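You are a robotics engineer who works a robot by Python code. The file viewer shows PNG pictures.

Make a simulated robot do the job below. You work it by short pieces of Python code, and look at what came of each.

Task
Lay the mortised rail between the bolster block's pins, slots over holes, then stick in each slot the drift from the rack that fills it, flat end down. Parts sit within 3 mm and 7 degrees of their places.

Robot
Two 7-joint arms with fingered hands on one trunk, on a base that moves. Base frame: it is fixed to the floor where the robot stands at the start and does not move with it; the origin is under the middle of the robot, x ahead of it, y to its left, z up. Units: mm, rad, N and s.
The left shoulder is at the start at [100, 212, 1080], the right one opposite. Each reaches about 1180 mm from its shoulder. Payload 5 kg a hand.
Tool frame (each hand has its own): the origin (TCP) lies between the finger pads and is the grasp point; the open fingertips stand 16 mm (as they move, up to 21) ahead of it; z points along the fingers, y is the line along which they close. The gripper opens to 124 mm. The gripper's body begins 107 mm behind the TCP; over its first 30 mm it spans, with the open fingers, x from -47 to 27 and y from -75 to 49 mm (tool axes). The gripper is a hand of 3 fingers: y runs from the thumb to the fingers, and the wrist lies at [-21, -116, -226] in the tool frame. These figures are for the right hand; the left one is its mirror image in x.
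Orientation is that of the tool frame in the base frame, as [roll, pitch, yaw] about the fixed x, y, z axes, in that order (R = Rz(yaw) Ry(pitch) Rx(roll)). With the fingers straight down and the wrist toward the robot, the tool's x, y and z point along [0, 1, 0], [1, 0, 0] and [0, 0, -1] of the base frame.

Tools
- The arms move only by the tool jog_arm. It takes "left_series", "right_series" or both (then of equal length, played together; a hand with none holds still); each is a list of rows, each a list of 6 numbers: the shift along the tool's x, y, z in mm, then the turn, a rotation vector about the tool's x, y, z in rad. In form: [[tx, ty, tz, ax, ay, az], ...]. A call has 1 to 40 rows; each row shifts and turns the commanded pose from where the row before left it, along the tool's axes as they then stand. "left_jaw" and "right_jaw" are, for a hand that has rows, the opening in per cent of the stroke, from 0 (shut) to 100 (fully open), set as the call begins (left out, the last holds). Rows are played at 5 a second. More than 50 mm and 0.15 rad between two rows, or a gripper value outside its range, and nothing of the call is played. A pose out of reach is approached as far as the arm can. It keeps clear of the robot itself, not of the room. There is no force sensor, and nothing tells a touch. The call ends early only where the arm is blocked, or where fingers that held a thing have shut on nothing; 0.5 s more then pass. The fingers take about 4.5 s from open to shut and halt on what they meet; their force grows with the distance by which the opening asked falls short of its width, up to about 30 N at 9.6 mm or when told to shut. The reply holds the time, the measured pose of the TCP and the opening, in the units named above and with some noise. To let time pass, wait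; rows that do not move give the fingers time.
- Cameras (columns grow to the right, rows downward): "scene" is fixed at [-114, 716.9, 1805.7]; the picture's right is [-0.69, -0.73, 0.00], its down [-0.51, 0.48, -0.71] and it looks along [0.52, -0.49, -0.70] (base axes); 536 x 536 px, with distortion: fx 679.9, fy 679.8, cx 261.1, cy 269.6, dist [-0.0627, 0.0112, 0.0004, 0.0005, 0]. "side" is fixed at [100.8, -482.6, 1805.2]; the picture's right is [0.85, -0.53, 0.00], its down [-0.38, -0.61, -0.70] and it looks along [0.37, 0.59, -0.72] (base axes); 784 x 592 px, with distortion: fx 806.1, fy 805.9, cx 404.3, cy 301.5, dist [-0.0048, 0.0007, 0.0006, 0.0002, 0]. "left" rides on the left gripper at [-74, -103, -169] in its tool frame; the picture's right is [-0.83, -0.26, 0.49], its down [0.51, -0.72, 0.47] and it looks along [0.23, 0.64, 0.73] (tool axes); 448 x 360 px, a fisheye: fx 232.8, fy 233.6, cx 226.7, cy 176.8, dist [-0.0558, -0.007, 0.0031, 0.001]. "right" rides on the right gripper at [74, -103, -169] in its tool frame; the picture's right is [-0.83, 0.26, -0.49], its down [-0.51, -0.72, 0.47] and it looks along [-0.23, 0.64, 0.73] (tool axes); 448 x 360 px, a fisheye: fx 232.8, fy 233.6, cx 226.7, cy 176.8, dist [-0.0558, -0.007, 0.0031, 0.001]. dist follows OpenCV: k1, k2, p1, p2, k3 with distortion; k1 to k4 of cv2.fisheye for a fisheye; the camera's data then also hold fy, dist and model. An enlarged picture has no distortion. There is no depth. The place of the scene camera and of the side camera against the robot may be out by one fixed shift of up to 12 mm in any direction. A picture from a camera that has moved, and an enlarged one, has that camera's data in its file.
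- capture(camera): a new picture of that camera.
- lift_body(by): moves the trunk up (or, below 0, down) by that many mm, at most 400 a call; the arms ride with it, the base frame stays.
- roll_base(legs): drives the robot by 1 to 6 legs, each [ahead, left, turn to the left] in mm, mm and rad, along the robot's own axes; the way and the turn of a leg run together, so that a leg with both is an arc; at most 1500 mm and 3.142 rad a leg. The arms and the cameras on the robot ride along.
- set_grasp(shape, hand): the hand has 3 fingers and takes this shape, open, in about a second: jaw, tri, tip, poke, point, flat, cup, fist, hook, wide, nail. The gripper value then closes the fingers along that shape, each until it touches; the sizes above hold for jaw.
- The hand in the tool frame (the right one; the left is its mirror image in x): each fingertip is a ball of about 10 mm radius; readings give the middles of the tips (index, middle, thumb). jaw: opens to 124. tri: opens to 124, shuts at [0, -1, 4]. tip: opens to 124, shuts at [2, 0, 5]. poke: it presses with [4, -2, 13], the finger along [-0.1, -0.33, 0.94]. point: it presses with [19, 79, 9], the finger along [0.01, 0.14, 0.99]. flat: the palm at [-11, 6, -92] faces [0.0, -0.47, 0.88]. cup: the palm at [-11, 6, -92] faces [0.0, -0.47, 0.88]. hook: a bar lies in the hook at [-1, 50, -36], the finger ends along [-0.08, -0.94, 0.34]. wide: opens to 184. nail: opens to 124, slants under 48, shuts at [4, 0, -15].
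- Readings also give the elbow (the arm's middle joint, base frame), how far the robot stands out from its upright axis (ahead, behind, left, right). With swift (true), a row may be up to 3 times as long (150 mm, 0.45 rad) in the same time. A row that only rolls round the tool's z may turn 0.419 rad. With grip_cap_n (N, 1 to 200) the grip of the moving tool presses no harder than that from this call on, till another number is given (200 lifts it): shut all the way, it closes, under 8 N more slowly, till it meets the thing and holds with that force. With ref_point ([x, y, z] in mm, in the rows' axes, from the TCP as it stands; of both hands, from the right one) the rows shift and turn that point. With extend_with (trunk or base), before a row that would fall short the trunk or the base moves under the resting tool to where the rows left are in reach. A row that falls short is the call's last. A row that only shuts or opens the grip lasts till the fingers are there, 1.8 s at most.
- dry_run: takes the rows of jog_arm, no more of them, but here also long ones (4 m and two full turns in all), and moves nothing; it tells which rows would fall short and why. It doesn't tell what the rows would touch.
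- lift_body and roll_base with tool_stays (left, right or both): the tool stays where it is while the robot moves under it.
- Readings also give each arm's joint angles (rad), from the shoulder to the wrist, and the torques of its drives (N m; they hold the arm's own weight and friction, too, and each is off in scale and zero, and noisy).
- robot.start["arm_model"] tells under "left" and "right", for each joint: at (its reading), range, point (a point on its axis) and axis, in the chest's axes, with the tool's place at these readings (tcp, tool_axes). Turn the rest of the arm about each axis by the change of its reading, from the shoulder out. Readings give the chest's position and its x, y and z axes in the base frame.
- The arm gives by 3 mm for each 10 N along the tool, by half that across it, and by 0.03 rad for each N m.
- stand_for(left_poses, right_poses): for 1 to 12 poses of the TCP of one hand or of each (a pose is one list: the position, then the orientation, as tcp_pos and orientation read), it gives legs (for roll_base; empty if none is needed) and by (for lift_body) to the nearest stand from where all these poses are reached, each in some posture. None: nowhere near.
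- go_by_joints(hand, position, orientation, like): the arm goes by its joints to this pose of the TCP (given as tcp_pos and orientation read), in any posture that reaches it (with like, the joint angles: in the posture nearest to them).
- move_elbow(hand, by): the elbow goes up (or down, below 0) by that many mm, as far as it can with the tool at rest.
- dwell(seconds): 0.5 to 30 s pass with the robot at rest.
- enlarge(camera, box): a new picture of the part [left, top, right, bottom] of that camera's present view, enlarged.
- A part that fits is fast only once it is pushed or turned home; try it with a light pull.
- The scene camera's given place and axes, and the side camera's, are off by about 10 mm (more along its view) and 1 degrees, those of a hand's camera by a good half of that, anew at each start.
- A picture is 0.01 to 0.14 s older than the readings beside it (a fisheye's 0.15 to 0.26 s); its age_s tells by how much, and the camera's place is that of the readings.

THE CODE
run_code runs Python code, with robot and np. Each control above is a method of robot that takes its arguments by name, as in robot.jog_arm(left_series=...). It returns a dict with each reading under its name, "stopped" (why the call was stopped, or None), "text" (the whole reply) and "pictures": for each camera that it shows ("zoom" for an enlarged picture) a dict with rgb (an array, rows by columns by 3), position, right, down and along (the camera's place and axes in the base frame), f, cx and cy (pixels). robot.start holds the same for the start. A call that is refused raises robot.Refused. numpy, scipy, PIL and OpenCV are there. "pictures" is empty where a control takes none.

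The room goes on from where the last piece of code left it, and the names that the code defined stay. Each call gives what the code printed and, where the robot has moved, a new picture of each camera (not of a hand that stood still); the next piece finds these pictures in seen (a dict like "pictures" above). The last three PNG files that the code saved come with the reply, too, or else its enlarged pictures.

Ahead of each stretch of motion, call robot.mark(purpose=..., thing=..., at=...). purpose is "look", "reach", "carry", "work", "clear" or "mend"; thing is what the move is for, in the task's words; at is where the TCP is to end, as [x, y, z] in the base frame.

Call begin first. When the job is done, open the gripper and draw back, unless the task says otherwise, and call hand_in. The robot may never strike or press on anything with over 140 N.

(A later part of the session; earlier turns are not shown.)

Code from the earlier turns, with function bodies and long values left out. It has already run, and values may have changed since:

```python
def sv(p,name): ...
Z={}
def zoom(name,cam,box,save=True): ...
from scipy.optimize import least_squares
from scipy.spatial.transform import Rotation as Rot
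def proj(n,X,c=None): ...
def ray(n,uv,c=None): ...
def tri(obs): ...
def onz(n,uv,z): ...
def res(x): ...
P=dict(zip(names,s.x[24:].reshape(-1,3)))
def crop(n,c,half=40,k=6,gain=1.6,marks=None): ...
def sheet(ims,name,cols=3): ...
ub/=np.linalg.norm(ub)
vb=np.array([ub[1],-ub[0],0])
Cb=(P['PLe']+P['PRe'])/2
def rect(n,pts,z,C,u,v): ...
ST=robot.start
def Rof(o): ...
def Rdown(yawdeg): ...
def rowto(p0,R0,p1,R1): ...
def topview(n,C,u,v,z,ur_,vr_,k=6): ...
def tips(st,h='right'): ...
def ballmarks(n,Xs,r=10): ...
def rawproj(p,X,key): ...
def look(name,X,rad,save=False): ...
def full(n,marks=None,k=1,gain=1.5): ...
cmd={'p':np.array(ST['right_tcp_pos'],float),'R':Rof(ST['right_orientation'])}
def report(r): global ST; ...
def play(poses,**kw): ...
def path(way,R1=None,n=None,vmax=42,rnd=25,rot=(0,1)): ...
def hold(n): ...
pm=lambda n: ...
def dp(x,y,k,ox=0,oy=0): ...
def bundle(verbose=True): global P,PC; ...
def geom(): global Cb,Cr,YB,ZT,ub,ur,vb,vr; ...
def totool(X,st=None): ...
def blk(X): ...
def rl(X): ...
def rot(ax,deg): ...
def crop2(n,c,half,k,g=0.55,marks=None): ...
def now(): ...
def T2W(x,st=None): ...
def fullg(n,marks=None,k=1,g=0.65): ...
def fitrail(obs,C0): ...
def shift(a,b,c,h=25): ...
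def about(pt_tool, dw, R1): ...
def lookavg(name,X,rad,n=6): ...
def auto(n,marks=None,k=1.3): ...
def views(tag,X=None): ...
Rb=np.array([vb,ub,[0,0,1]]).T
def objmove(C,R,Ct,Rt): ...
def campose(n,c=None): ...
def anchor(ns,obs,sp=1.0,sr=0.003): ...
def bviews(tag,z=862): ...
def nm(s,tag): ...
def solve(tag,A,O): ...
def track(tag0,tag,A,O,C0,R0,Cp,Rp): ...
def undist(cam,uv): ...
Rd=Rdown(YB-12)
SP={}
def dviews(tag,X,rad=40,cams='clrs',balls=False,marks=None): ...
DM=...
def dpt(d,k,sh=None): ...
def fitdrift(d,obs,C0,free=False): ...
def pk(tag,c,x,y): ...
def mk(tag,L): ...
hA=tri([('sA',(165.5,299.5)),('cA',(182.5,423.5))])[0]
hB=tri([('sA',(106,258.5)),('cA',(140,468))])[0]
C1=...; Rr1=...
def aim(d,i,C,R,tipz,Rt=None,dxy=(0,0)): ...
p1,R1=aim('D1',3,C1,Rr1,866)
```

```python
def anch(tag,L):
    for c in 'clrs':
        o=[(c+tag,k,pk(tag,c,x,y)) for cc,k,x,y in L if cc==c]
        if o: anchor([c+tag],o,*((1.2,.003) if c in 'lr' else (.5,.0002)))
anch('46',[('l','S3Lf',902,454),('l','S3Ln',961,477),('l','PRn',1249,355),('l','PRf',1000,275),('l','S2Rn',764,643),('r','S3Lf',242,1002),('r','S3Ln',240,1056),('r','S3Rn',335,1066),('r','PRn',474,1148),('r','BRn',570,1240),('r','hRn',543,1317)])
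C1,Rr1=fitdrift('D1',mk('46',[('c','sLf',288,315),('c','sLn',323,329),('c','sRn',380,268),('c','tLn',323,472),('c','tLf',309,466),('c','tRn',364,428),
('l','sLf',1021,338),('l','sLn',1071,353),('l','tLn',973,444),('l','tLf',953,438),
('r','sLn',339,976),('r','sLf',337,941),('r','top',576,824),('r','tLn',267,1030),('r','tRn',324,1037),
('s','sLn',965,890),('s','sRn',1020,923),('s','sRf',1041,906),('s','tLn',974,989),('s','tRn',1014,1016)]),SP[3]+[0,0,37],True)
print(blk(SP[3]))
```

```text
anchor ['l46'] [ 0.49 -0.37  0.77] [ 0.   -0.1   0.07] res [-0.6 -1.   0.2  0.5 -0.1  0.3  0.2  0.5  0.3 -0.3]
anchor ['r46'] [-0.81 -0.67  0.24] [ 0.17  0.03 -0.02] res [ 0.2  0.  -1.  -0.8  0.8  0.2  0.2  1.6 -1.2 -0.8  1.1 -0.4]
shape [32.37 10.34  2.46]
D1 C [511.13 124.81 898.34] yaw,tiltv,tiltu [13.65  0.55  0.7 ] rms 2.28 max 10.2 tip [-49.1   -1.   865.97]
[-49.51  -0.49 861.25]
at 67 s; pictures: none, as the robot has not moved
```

```python
p1,R1=aim('D1',3,C1,Rr1,840)
z0=cmd['p'][2]
r=play(path([p1*[1,1,0]+[0,0,z0-3],p1],R1,n=7,rnd=2,rot=(0,0.2)))
ST31=ST
dviews('47',SP[3]+[0,0,20],42)
```

```text
t 69.0 stopped None pos [509.5, 125.4, 918.4] cmd [508.79 123.73 918.11] ori [3.103, -0.016, 1.465] dR [ 0.22 -0.06  0.09]
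 gap 5.6 [[12.9, 12.8, 5.7], [-12.2, 9.1, 4.2], [0.2, -13.5, 2.7]] tq [33.69, 4.08, 16.83, -4.0, -1.32, -0.76, 0.29]
 q [2.555, 0.229, -1.674, 2.321, 1.237, -1.71, 2.187] elbow [546.1, -288.3, 1237.3] chest [83.2, 0.6, 1091.8] L [520.6, 457.1, 1060.3] [-0.8, 2.2, 0.001]
at 69 s; pictures: scene, right, side, v47.png
```

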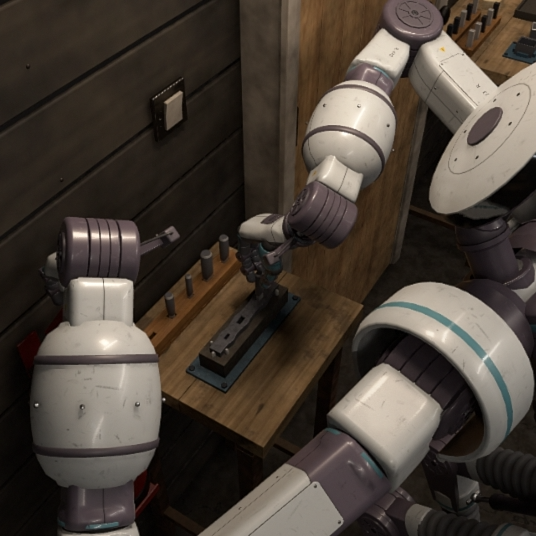

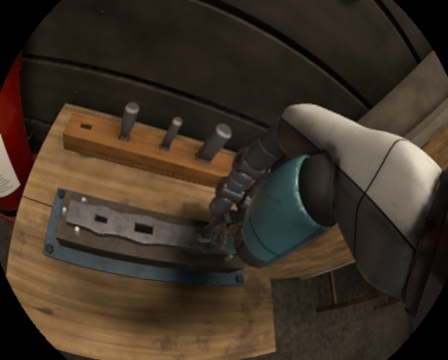

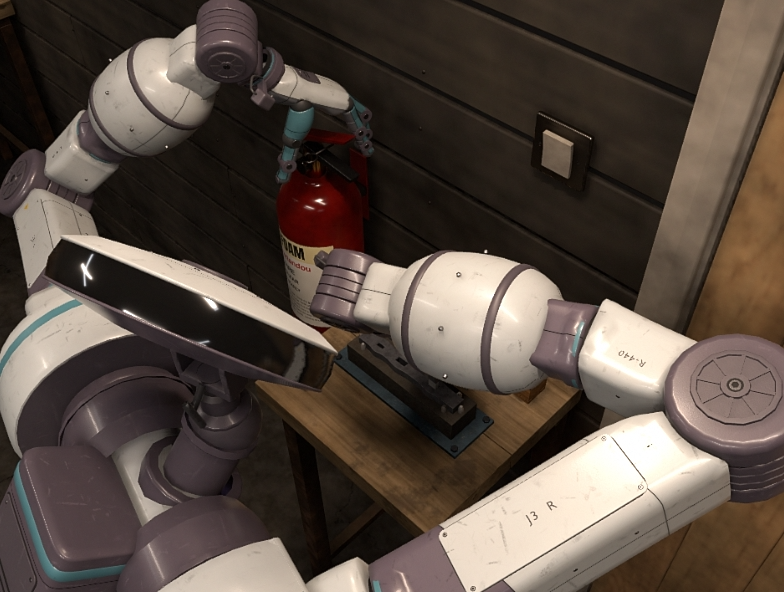

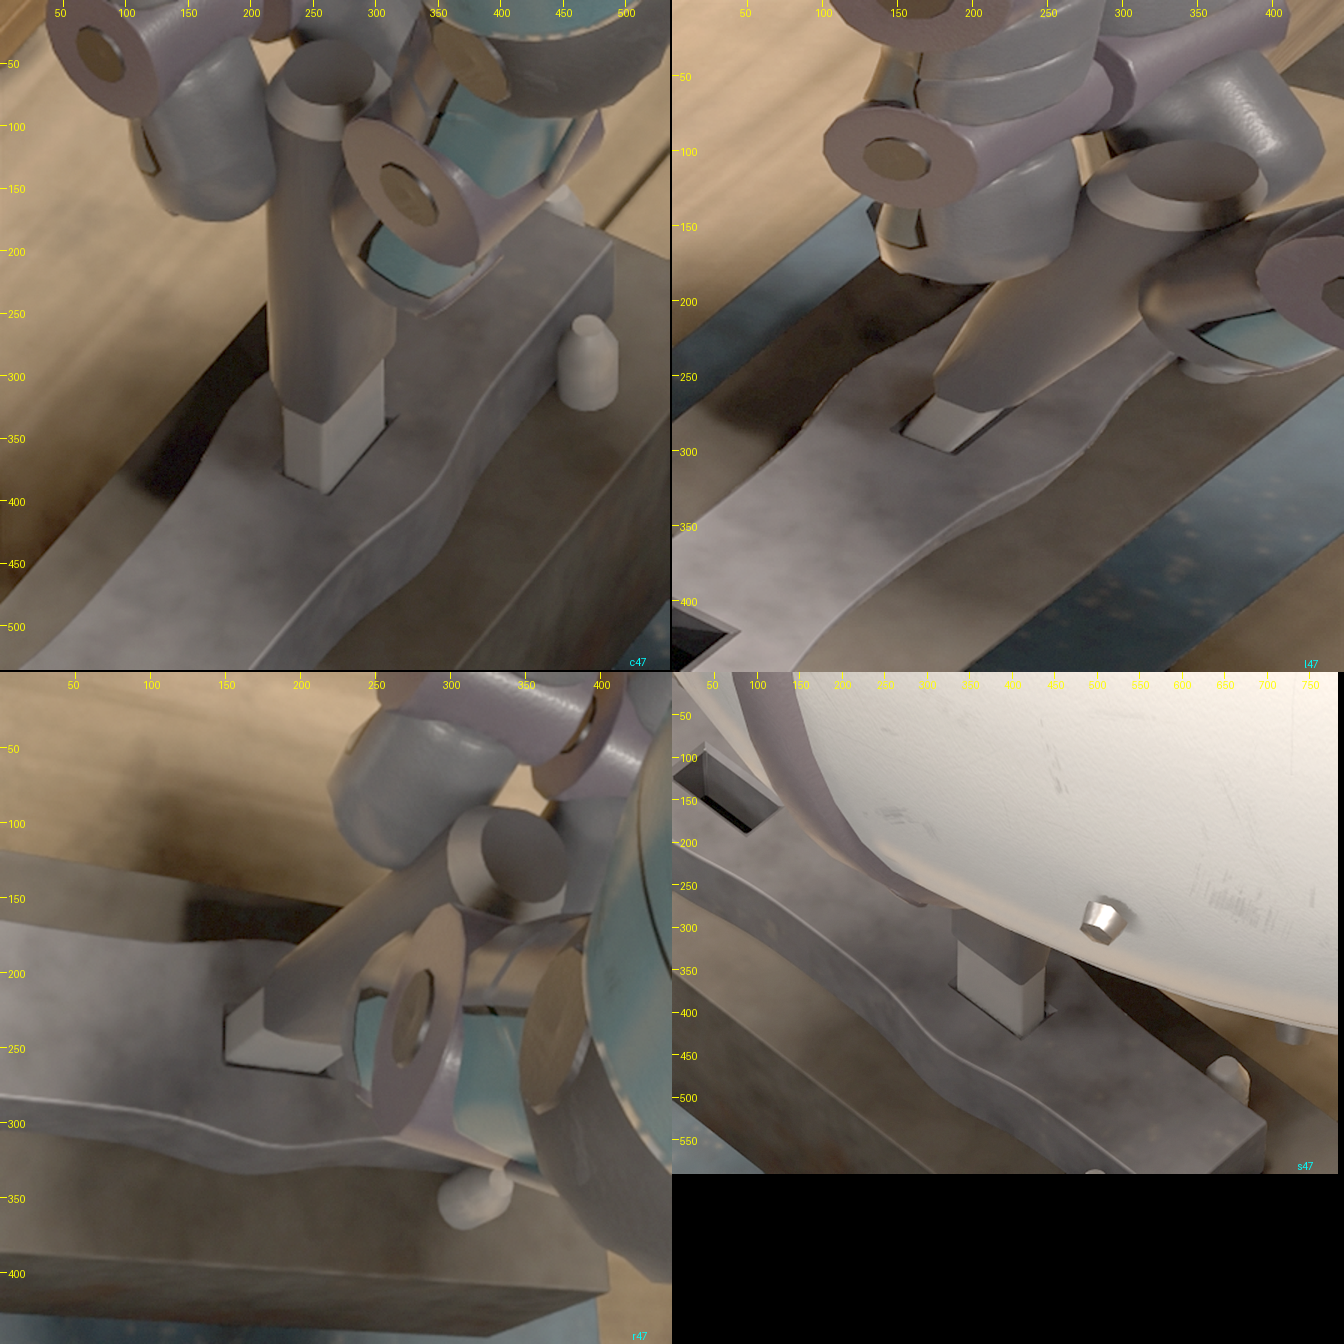

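```python
tg=cmd['p']+[0,-0.6,-15]
robot.mark(purpose='work',thing='drift for the right slot',at=[float(a) for a in tg])
r=play(path([tg],n=6))
ST32=ST
dviews('48',SP[3]+[0,0,20],42,'cr')
```

```text
t 70.4 stopped None pos [509.9, 123.9, 904.4] cmd [508.79 123.13 903.11] ori [3.105, -0.018, 1.463] dR [ 0.34  0.04 -0.02]
 gap 5.7 [[12.9, 12.8, 5.7], [-12.1, 8.2, 4.5], [0.2, -13.5, 2.7]] tq [32.41, 2.88, 15.37, -3.82, -0.95, -0.86, 0.29]
 q [2.534, 0.225, -1.695, 2.325, 1.208, -1.709, 2.201] elbow [551.8, -283.4, 1226.0] chest [82.9, 0.6, 1091.9] L [520.4, 457.1, 1060.3] [-0.8, 2.2, 0.001]
at 70 s; pictures: scene, right, side, v48.png
```

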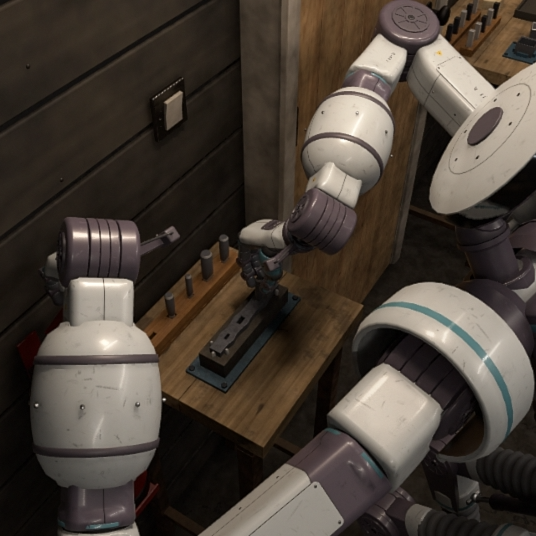

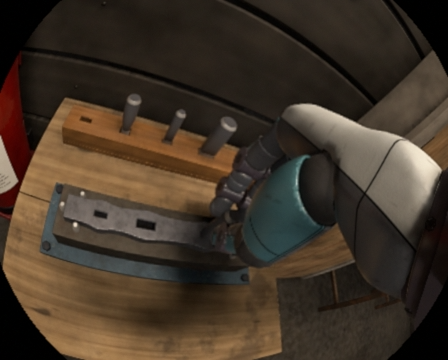

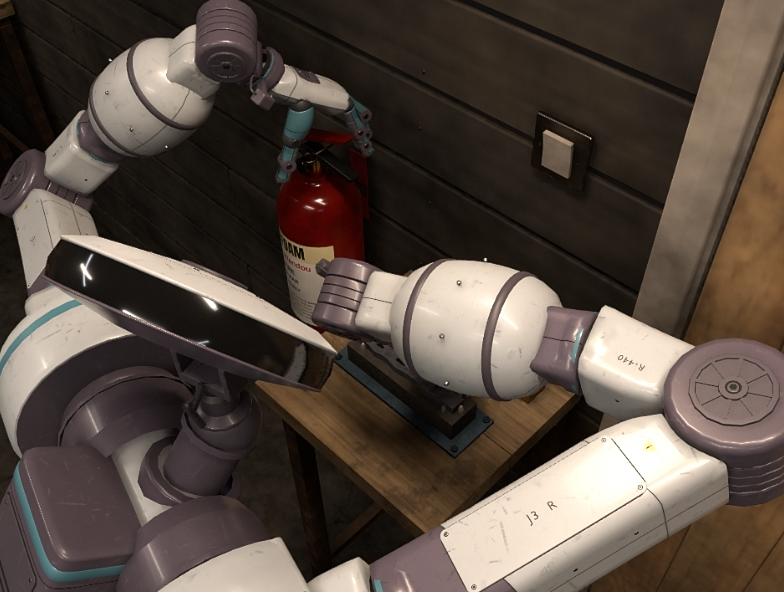

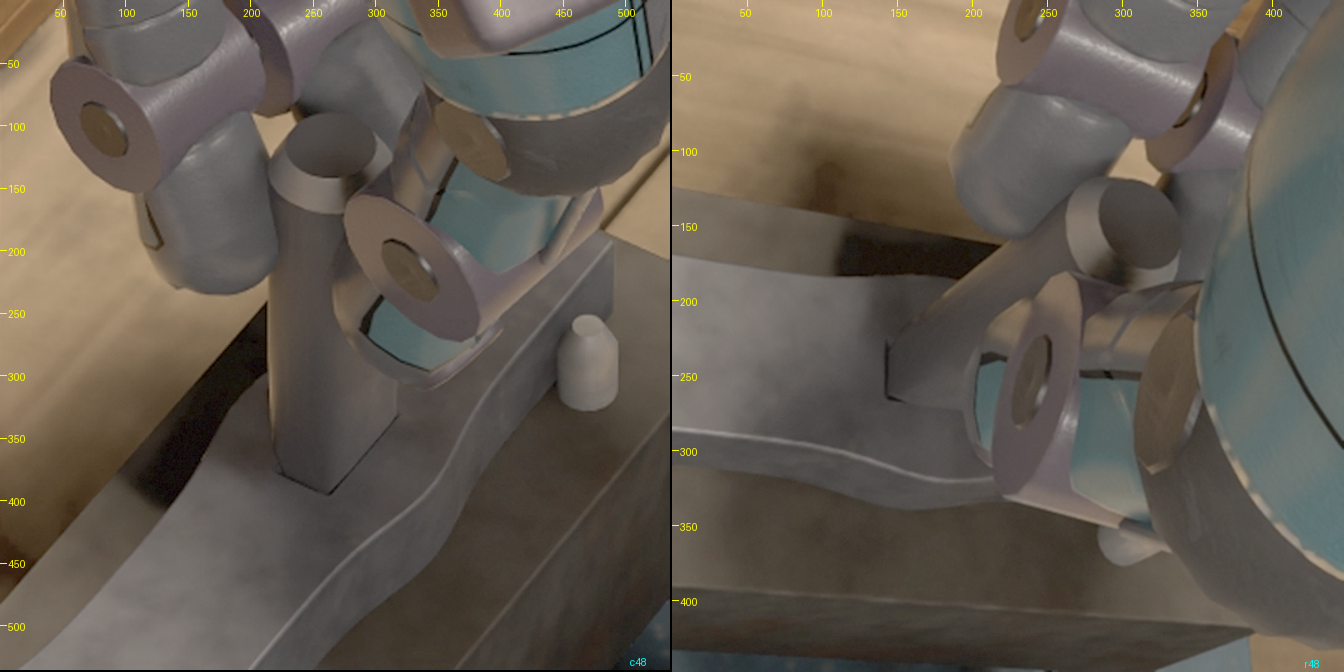

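```python
r=play(path([cmd['p']+[-0.4,0,-2.5]],n=2))
lookavg('c49',SP[3]+[0,0,20],42,2); print('top moved px',shift('c48','c49',pk('48','c',331,145),30)) if False else None
def shift2(a,b,c,h=25):
    old={n:Z[n]['rgb'] for n in (a,b)}
    for n in (a,b): Z[n]['rgb']=old[n].astype(np.uint8)
    o=shift(a,b,c,h)
    for n in (a,b): Z[n]['rgb']=old[n]
    return o
print('top moved px',shift2('c48','c49',pk('48','c',325,165),35))
robot.mark(purpose='clear',thing='drift for the right slot',at=[510.,123.,945.])
r=play([(cmd['p']+[0,0,2.5],cmd['R'])]*3,right_jaw=24)
ST33=ST
dviews('50',SP[3]+[0,0,20],42,'cr')
print('top moved px',shift2('c48','c50',pk('48','c',325,165),35))
```

```text
t 71.3 stopped None pos [507.6, 124.3, 902.8] cmd [508.39 123.13 900.61] ori [3.104, -0.017, 1.465] dR [ 0.28 -0.01  0.1 ]
 gap 4.2 [[12.9, 12.8, 5.7], [-12.1, 8.2, 4.5], [0.7, -13.7, 2.7]] tq [32.69, 3.46, 15.23, -3.51, -0.72, -0.71, 0.19]
 q [2.532, 0.225, -1.698, 2.327, 1.203, -1.709, 2.203] elbow [553.1, -283.7, 1224.1] chest [83.0, 0.5, 1091.8] L [520.4, 457.1, 1060.3] [-0.8, 2.2, 0.001]
top moved px (array([ 1.49, 11.25], dtype=float32), 0.9789064526557922)
t 72.4 stopped None pos [508.8, 125.0, 903.7] cmd [508.39 123.13 903.11] ori [3.104, -0.017, 1.465] dR [ 0.28 -0.01  0.1 ]
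 gap 25.8 [[13.2, 22.1, 3.5], [-11.8, 22.7, 4.3], [-0.9, -23.4, 2.9]] tq [33.75, 3.03, 16.39, -3.96, -1.09, -0.94, 0.23]
 q [2.532, 0.225, -1.695, 2.327, 1.206, -1.71, 2.201] elbow [551.3, -281.9, 1227.5] chest [83.1, 0.6, 1091.8] L [520.6, 457.1, 1060.2] [-0.8, 2.2, 0.001]
top moved px (array([-170.88,   35.15], dtype=float32), 0.6643950939178467)
at 73 s; pictures: scene, right, side, v50.png
```

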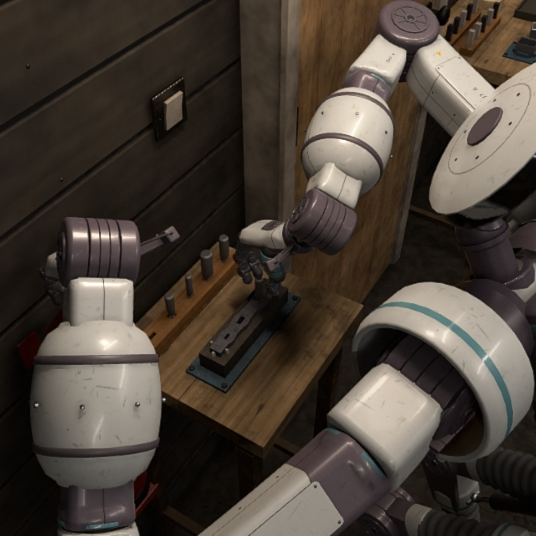

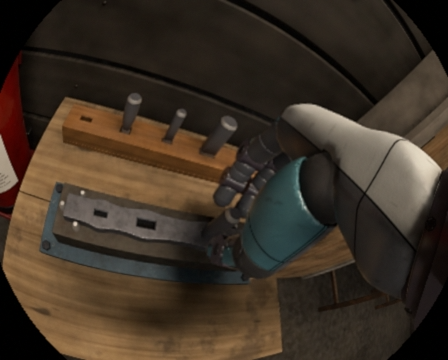

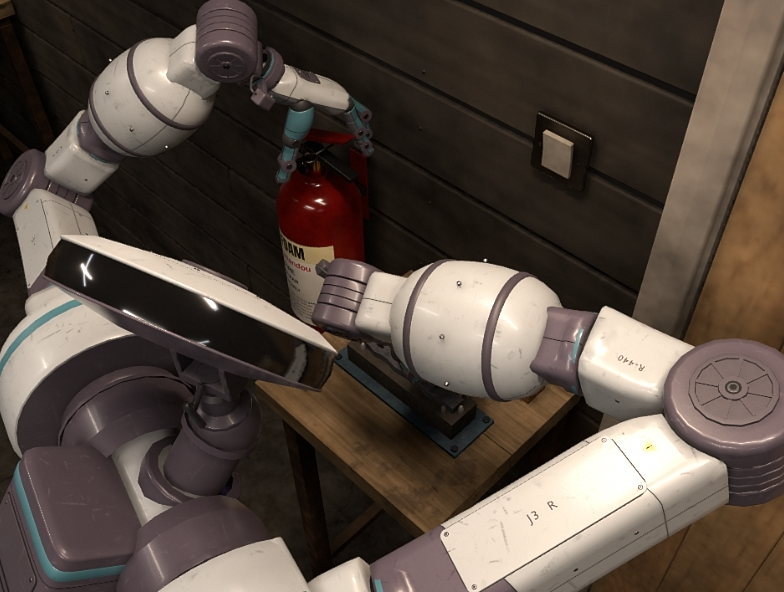

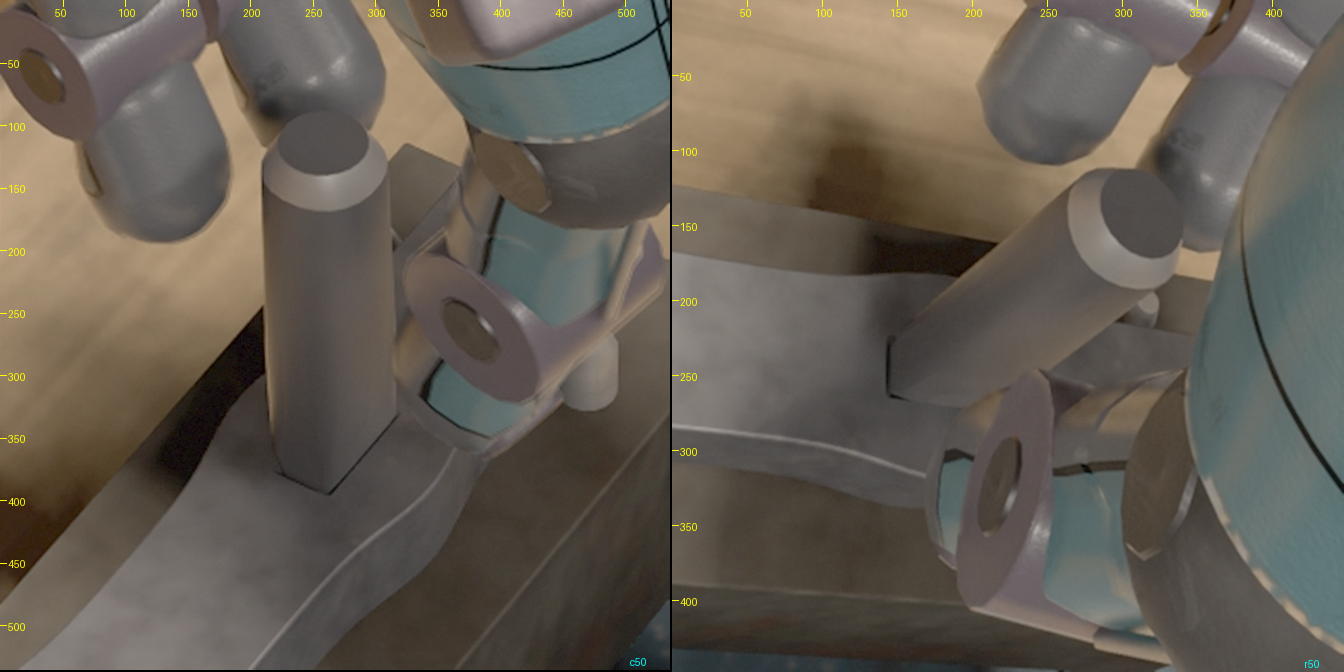

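```python
tg=P['D5']*[1,1,0]+[0,0,890]-Rd@[0,1.2,0]+[0,-0.8,0]
robot.mark(purpose='reach',thing='drift for the middle slot',at=[float(a) for a in tg])
r=play(path([cmd['p']+[0,0,48],tg*[1,1,0]+[0,0,950],tg*[1,1,0]+[0,0,922]],Rd,n=10,rnd=18,rot=(0.15,0.85)),right_jaw=27)
print(totool(P['D5']))
ST34=ST
dviews('51',P['D5']+[0,0,5],50,'clr',True)
```

```text
t 74.9 stopped None pos [653.4, 88.4, 921.5] cmd [652.93  86.73 922.  ] ori [-3.138, 0.001, 1.601] dR [-0.06  0.2   0.03]
 gap 34.4 [[13.0, 26.9, 5.2], [-12.6, 26.7, 4.9], [-0.3, -28.2, 3.0]] tq [38.21, 0.72, 19.04, -4.17, -1.18, -0.26, 0.3]
 q [2.499, 0.426, -1.709, 2.1, 1.145, -1.478, 1.688] elbow [530.1, -379.4, 1205.7] chest [83.2, 0.6, 1091.9] L [520.7, 457.1, 1060.2] [-0.8, 2.2, 0.001]
[-0.83  0.77 20.62]
at 75 s; pictures: scene, right, side, v51.png
```

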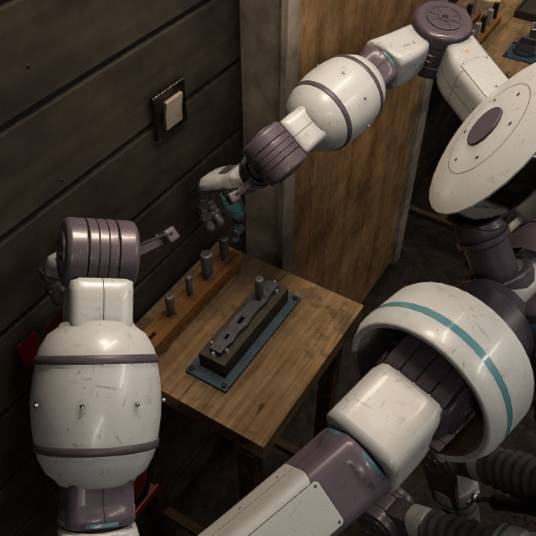

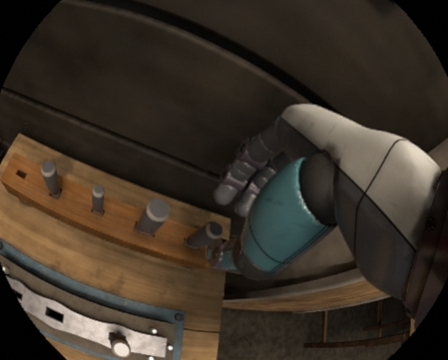

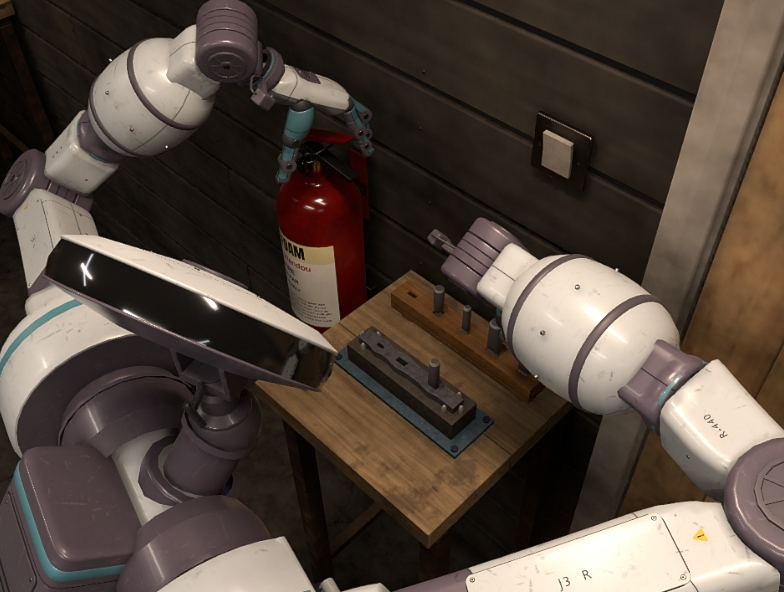

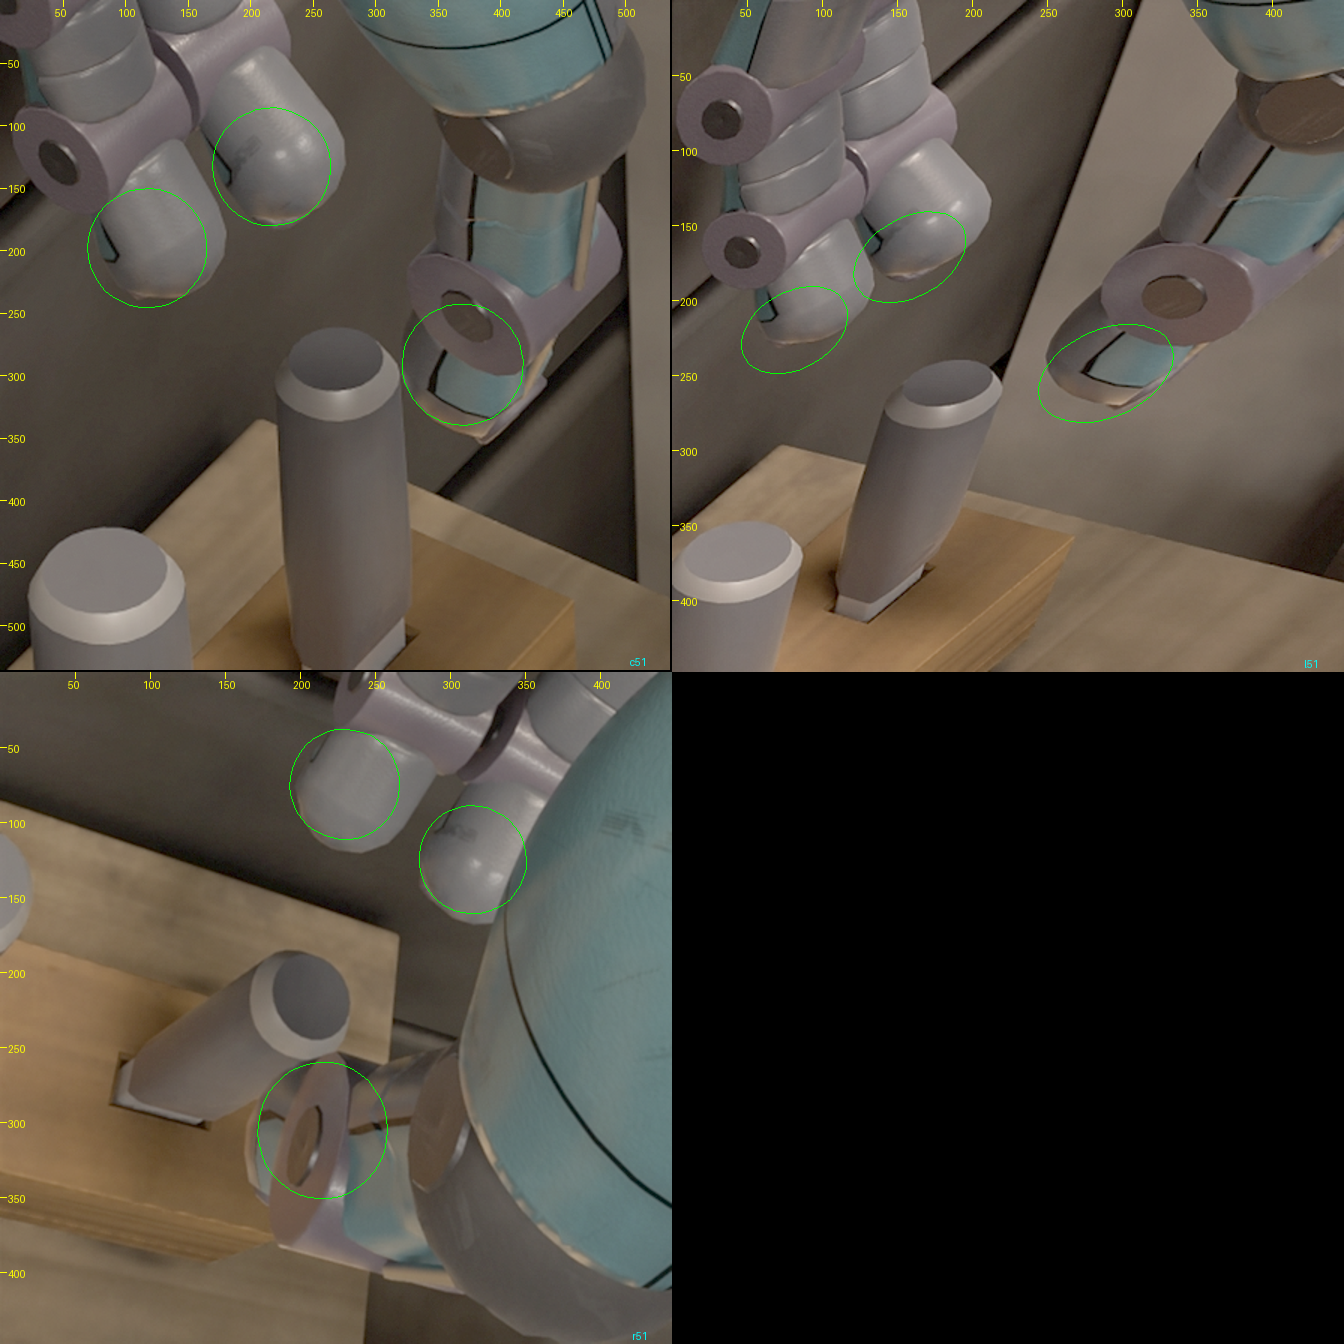

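```python
tg=tg+[-0.4,-0.5,0]
r=play(path([tg],n=4))
print(totool(P['D5']))
r=play(hold(3),right_jaw=0,grip_cap_n=12)
ST35=ST
dviews('52',P['D5']+[0,0,-18],42,'cr')
ft=np.array(ST['right_fingertips'])
if ST['right_finger_gap']>5 and ST['stopped'] is None:
    robot.mark(purpose='carry',thing='drift for the middle slot',at=[float(SP[2][0]-1),float(SP[2][1]),908.])
    r=play(path([cmd['p']+[0,0,64]],n=9))
    ST36=ST
    dviews('53',T2W([0,2,50]),48)
```

```text
t 76.1 stopped None pos [652.0, 87.2, 889.2] cmd [652.53  86.23 890.  ] ori [-3.14, 0.001, 1.601] dR [-0.06  0.09  0.03]
 gap 34.4 [[13.0, 26.9, 5.2], [-12.6, 26.7, 4.9], [-0.3, -28.2, 3.0]] tq [38.3, 1.81, 19.06, -3.2, -1.22, -0.39, 0.27]
 q [2.459, 0.421, -1.747, 2.11, 1.086, -1.461, 1.721] elbow [537.1, -375.8, 1187.0] chest [83.8, -0.3, 1091.7] L [520.7, 457.1, 1060.1] [-0.8, 2.2, 0.001]
[  0.29   2.12 -11.68]
t 78.3 stopped None pos [652.1, 87.3, 889.7] cmd [652.53  86.23 890.  ] ori [3.141, -0.002, 1.6] dR [ 0.12 -0.03 -0.03]
 gap 8.2 [[12.8, 12.3, 5.6], [-12.8, 12.4, 3.7], [0.1, -17.3, 2.7]] tq [38.28, 1.02, 18.34, -3.12, -0.9, -0.43, 0.19]
 q [2.459, 0.421, -1.747, 2.11, 1.084, -1.461, 1.721] elbow [537.1, -375.8, 1187.0] chest [83.7, -0.3, 1091.7] L [520.6, 457.1, 1060.2] [-0.8, 2.2, 0.001]
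t 80.5 stopped None pos [652.8, 88.3, 954.4] cmd [652.53  86.23 954.  ] ori [-3.141, 0.0, 1.603] dR [-0.    0.03  0.14]
 gap 9.4 [[12.0, 13.3, 5.1], [-12.8, 12.4, 3.7], [-0.1, -16.0, 2.9]] tq [38.78, 1.06, 19.57, -4.79, -1.45, -0.31, 0.3]
 q [2.532, 0.429, -1.672, 2.087, 1.199, -1.497, 1.658] elbow [529.6, -375.6, 1219.1] chest [85.0, -0.4, 1090.4] L [520.6, 457.1, 1060.2] [-0.8, 2.2, 0.001]
at 81 s; pictures: scene, right, side, v52.png, v53.png
```

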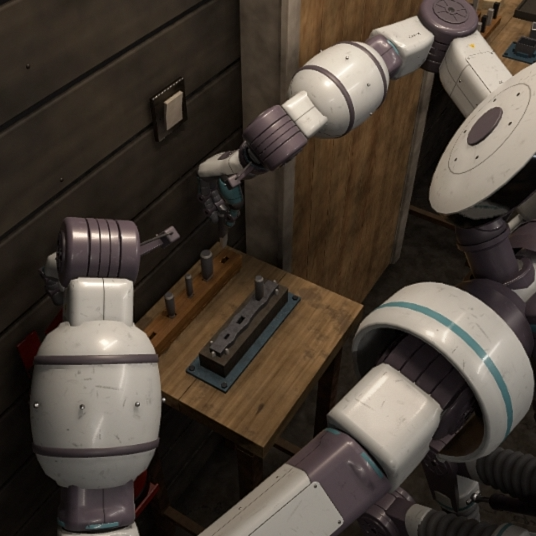

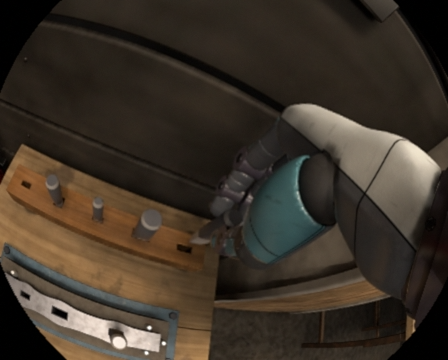

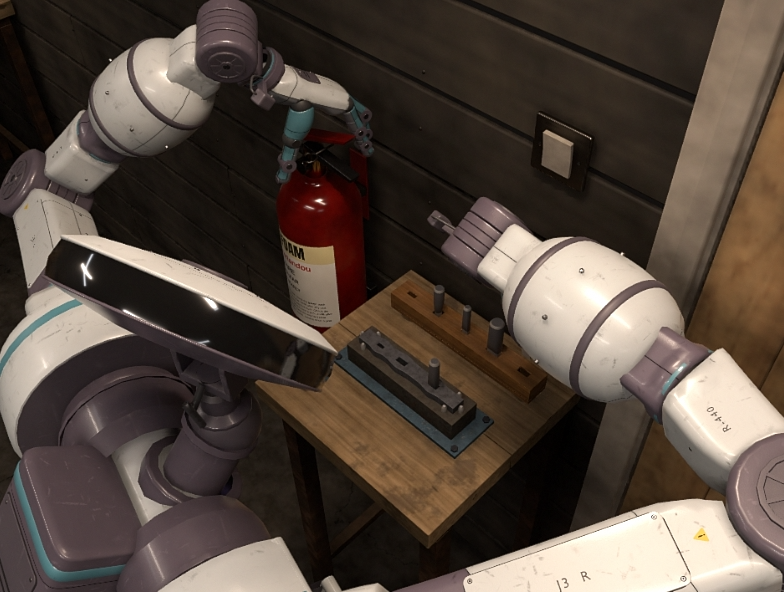

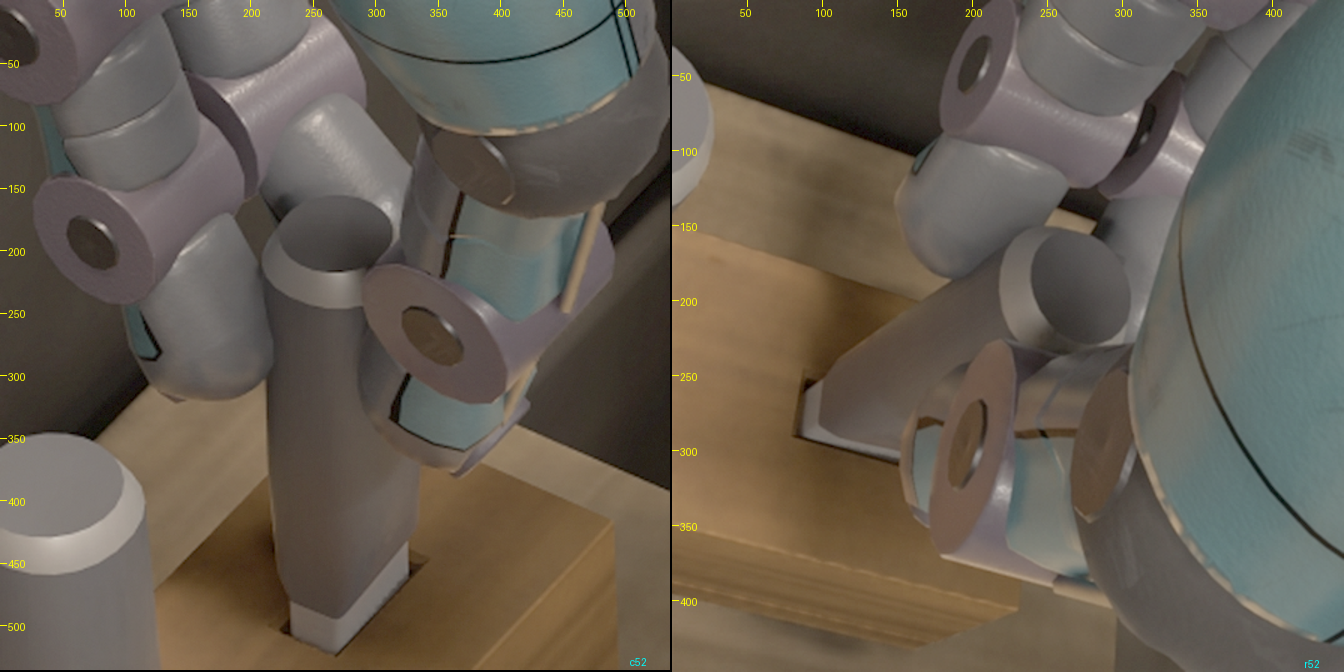

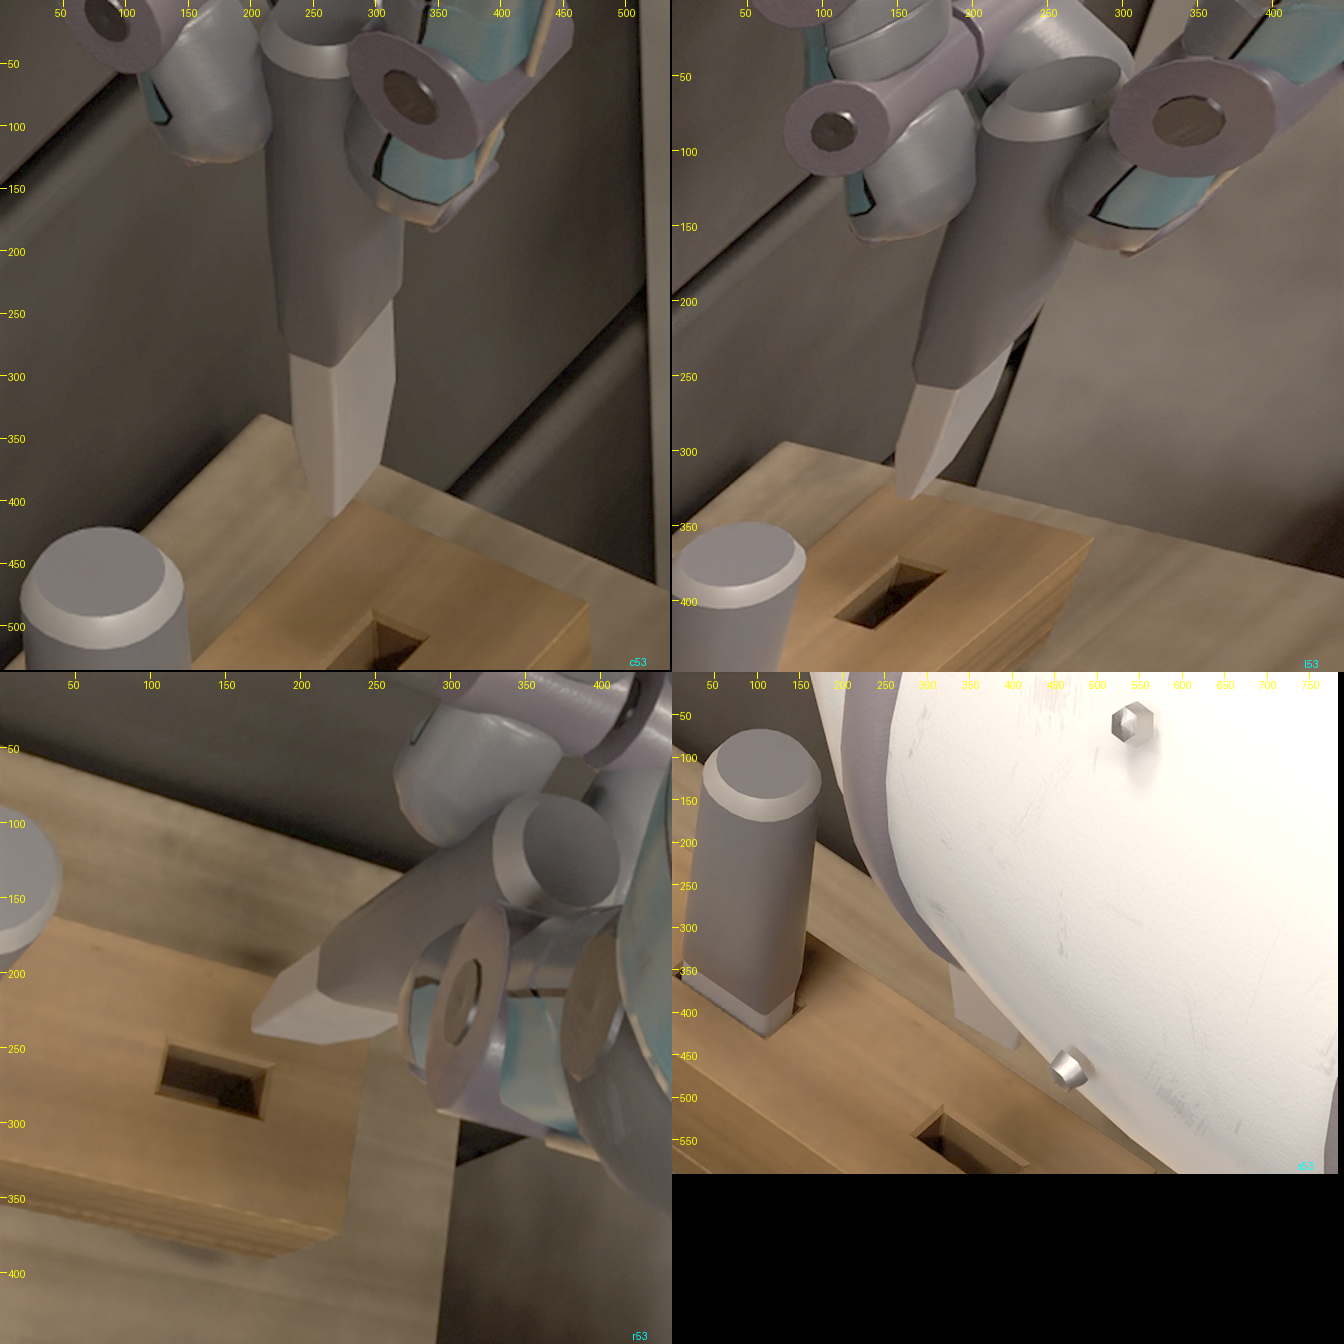

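```python
hA=tri([('sB',(544.5,503)),('cB',(392,232))])[0]; hB=tri([('sB',(468,450.5)),('cB',(350,277))])[0]
anchor(['l53'],[('l53',hA,pk('53','l',950,570)),('l53',hB,pk('53','l',873,630))])
anchor(['r53'],[('r53',hA,pk('53','r',264,1122)),('r53',hB,pk('53','r',155,1093))])
C1,Rr1=fitdrift('D5',mk('53',[('c','sLf',288,353),('c','sLn',333,370),('c','sRn',393,298),('c','tLn',336,518),('c','tLf',319,511),('c','tRn',380,464),
('l','sLf',916,383),('l','sLn',957,390),('l','tLn',913,500),('l','tLf',897,496),('l','top',1065,85),
('r','sLn',316,988),('r','sLf',323,946),('r','top',571,855),('r','tLn',251,1032),('r','tRn',322,1045),
('s','tLn',956,1015),('s','tRn',1012,1052)]),T2W([0,2,47]),True)
p1,R1=aim('D5',2,C1,Rr1,866)
B0=Cb*[1,1,0]
print(blk(p1),np.degrees(Rot.from_matrix(R1@cmd['R'].T).as_rotvec()))
r=play(path([B0-100*ub+80*vb+[0,0,958],B0+2*ub+48*vb+[0,0,958],p1+[0,0,10],p1],R1,n=12,rnd=30,rot=(0.05,0.9)))
ST37=ST
dviews('54',SP[2]+[0,0,28],50)
```

```text
anchor ['l53'] [0.2  0.31 0.16] [-0.13 -0.04 -0.01] res [-1.4 -0.6  1.5  0.6]
anchor ['r53'] [-1.06  0.25 -0.16] [-0.01 -0.19 -0.03] res [-0.1 -1.  -0.1  1. ]
shape [32.61 13.15  2.93]
D5 C [653.73  87.85 906.35] yaw,tiltv,tiltu [17.1  -0.41 -0.83] rms 1.11 max 2.4 tip [-119.31  129.66  873.75]
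[ 14.64  -1.36 946.26] [ 0.17  0.91 -3.4 ]
t 83.4 stopped None pos [496.2, 188.0, 944.8] cmd [495.22 186.87 946.26] ori [-3.126, -0.004, 1.544] dR [ 0.06 -0.02  0.16]
 gap 10.2 [[11.8, 11.5, 4.7], [-12.8, 12.4, 3.7], [-0.1, -16.0, 2.9]] tq [34.01, 5.58, 17.86, -5.47, -1.27, -0.76, 0.3]
 q [2.58, 0.122, -1.607, 2.197, 1.328, -1.677, 2.094] elbow [545.9, -235.8, 1252.4] chest [85.0, -0.4, 1090.6] L [520.6, 457.2, 1060.3] [-0.8, 2.2, 0.001]
at 83 s; pictures: scene, right, side, v54.png
```

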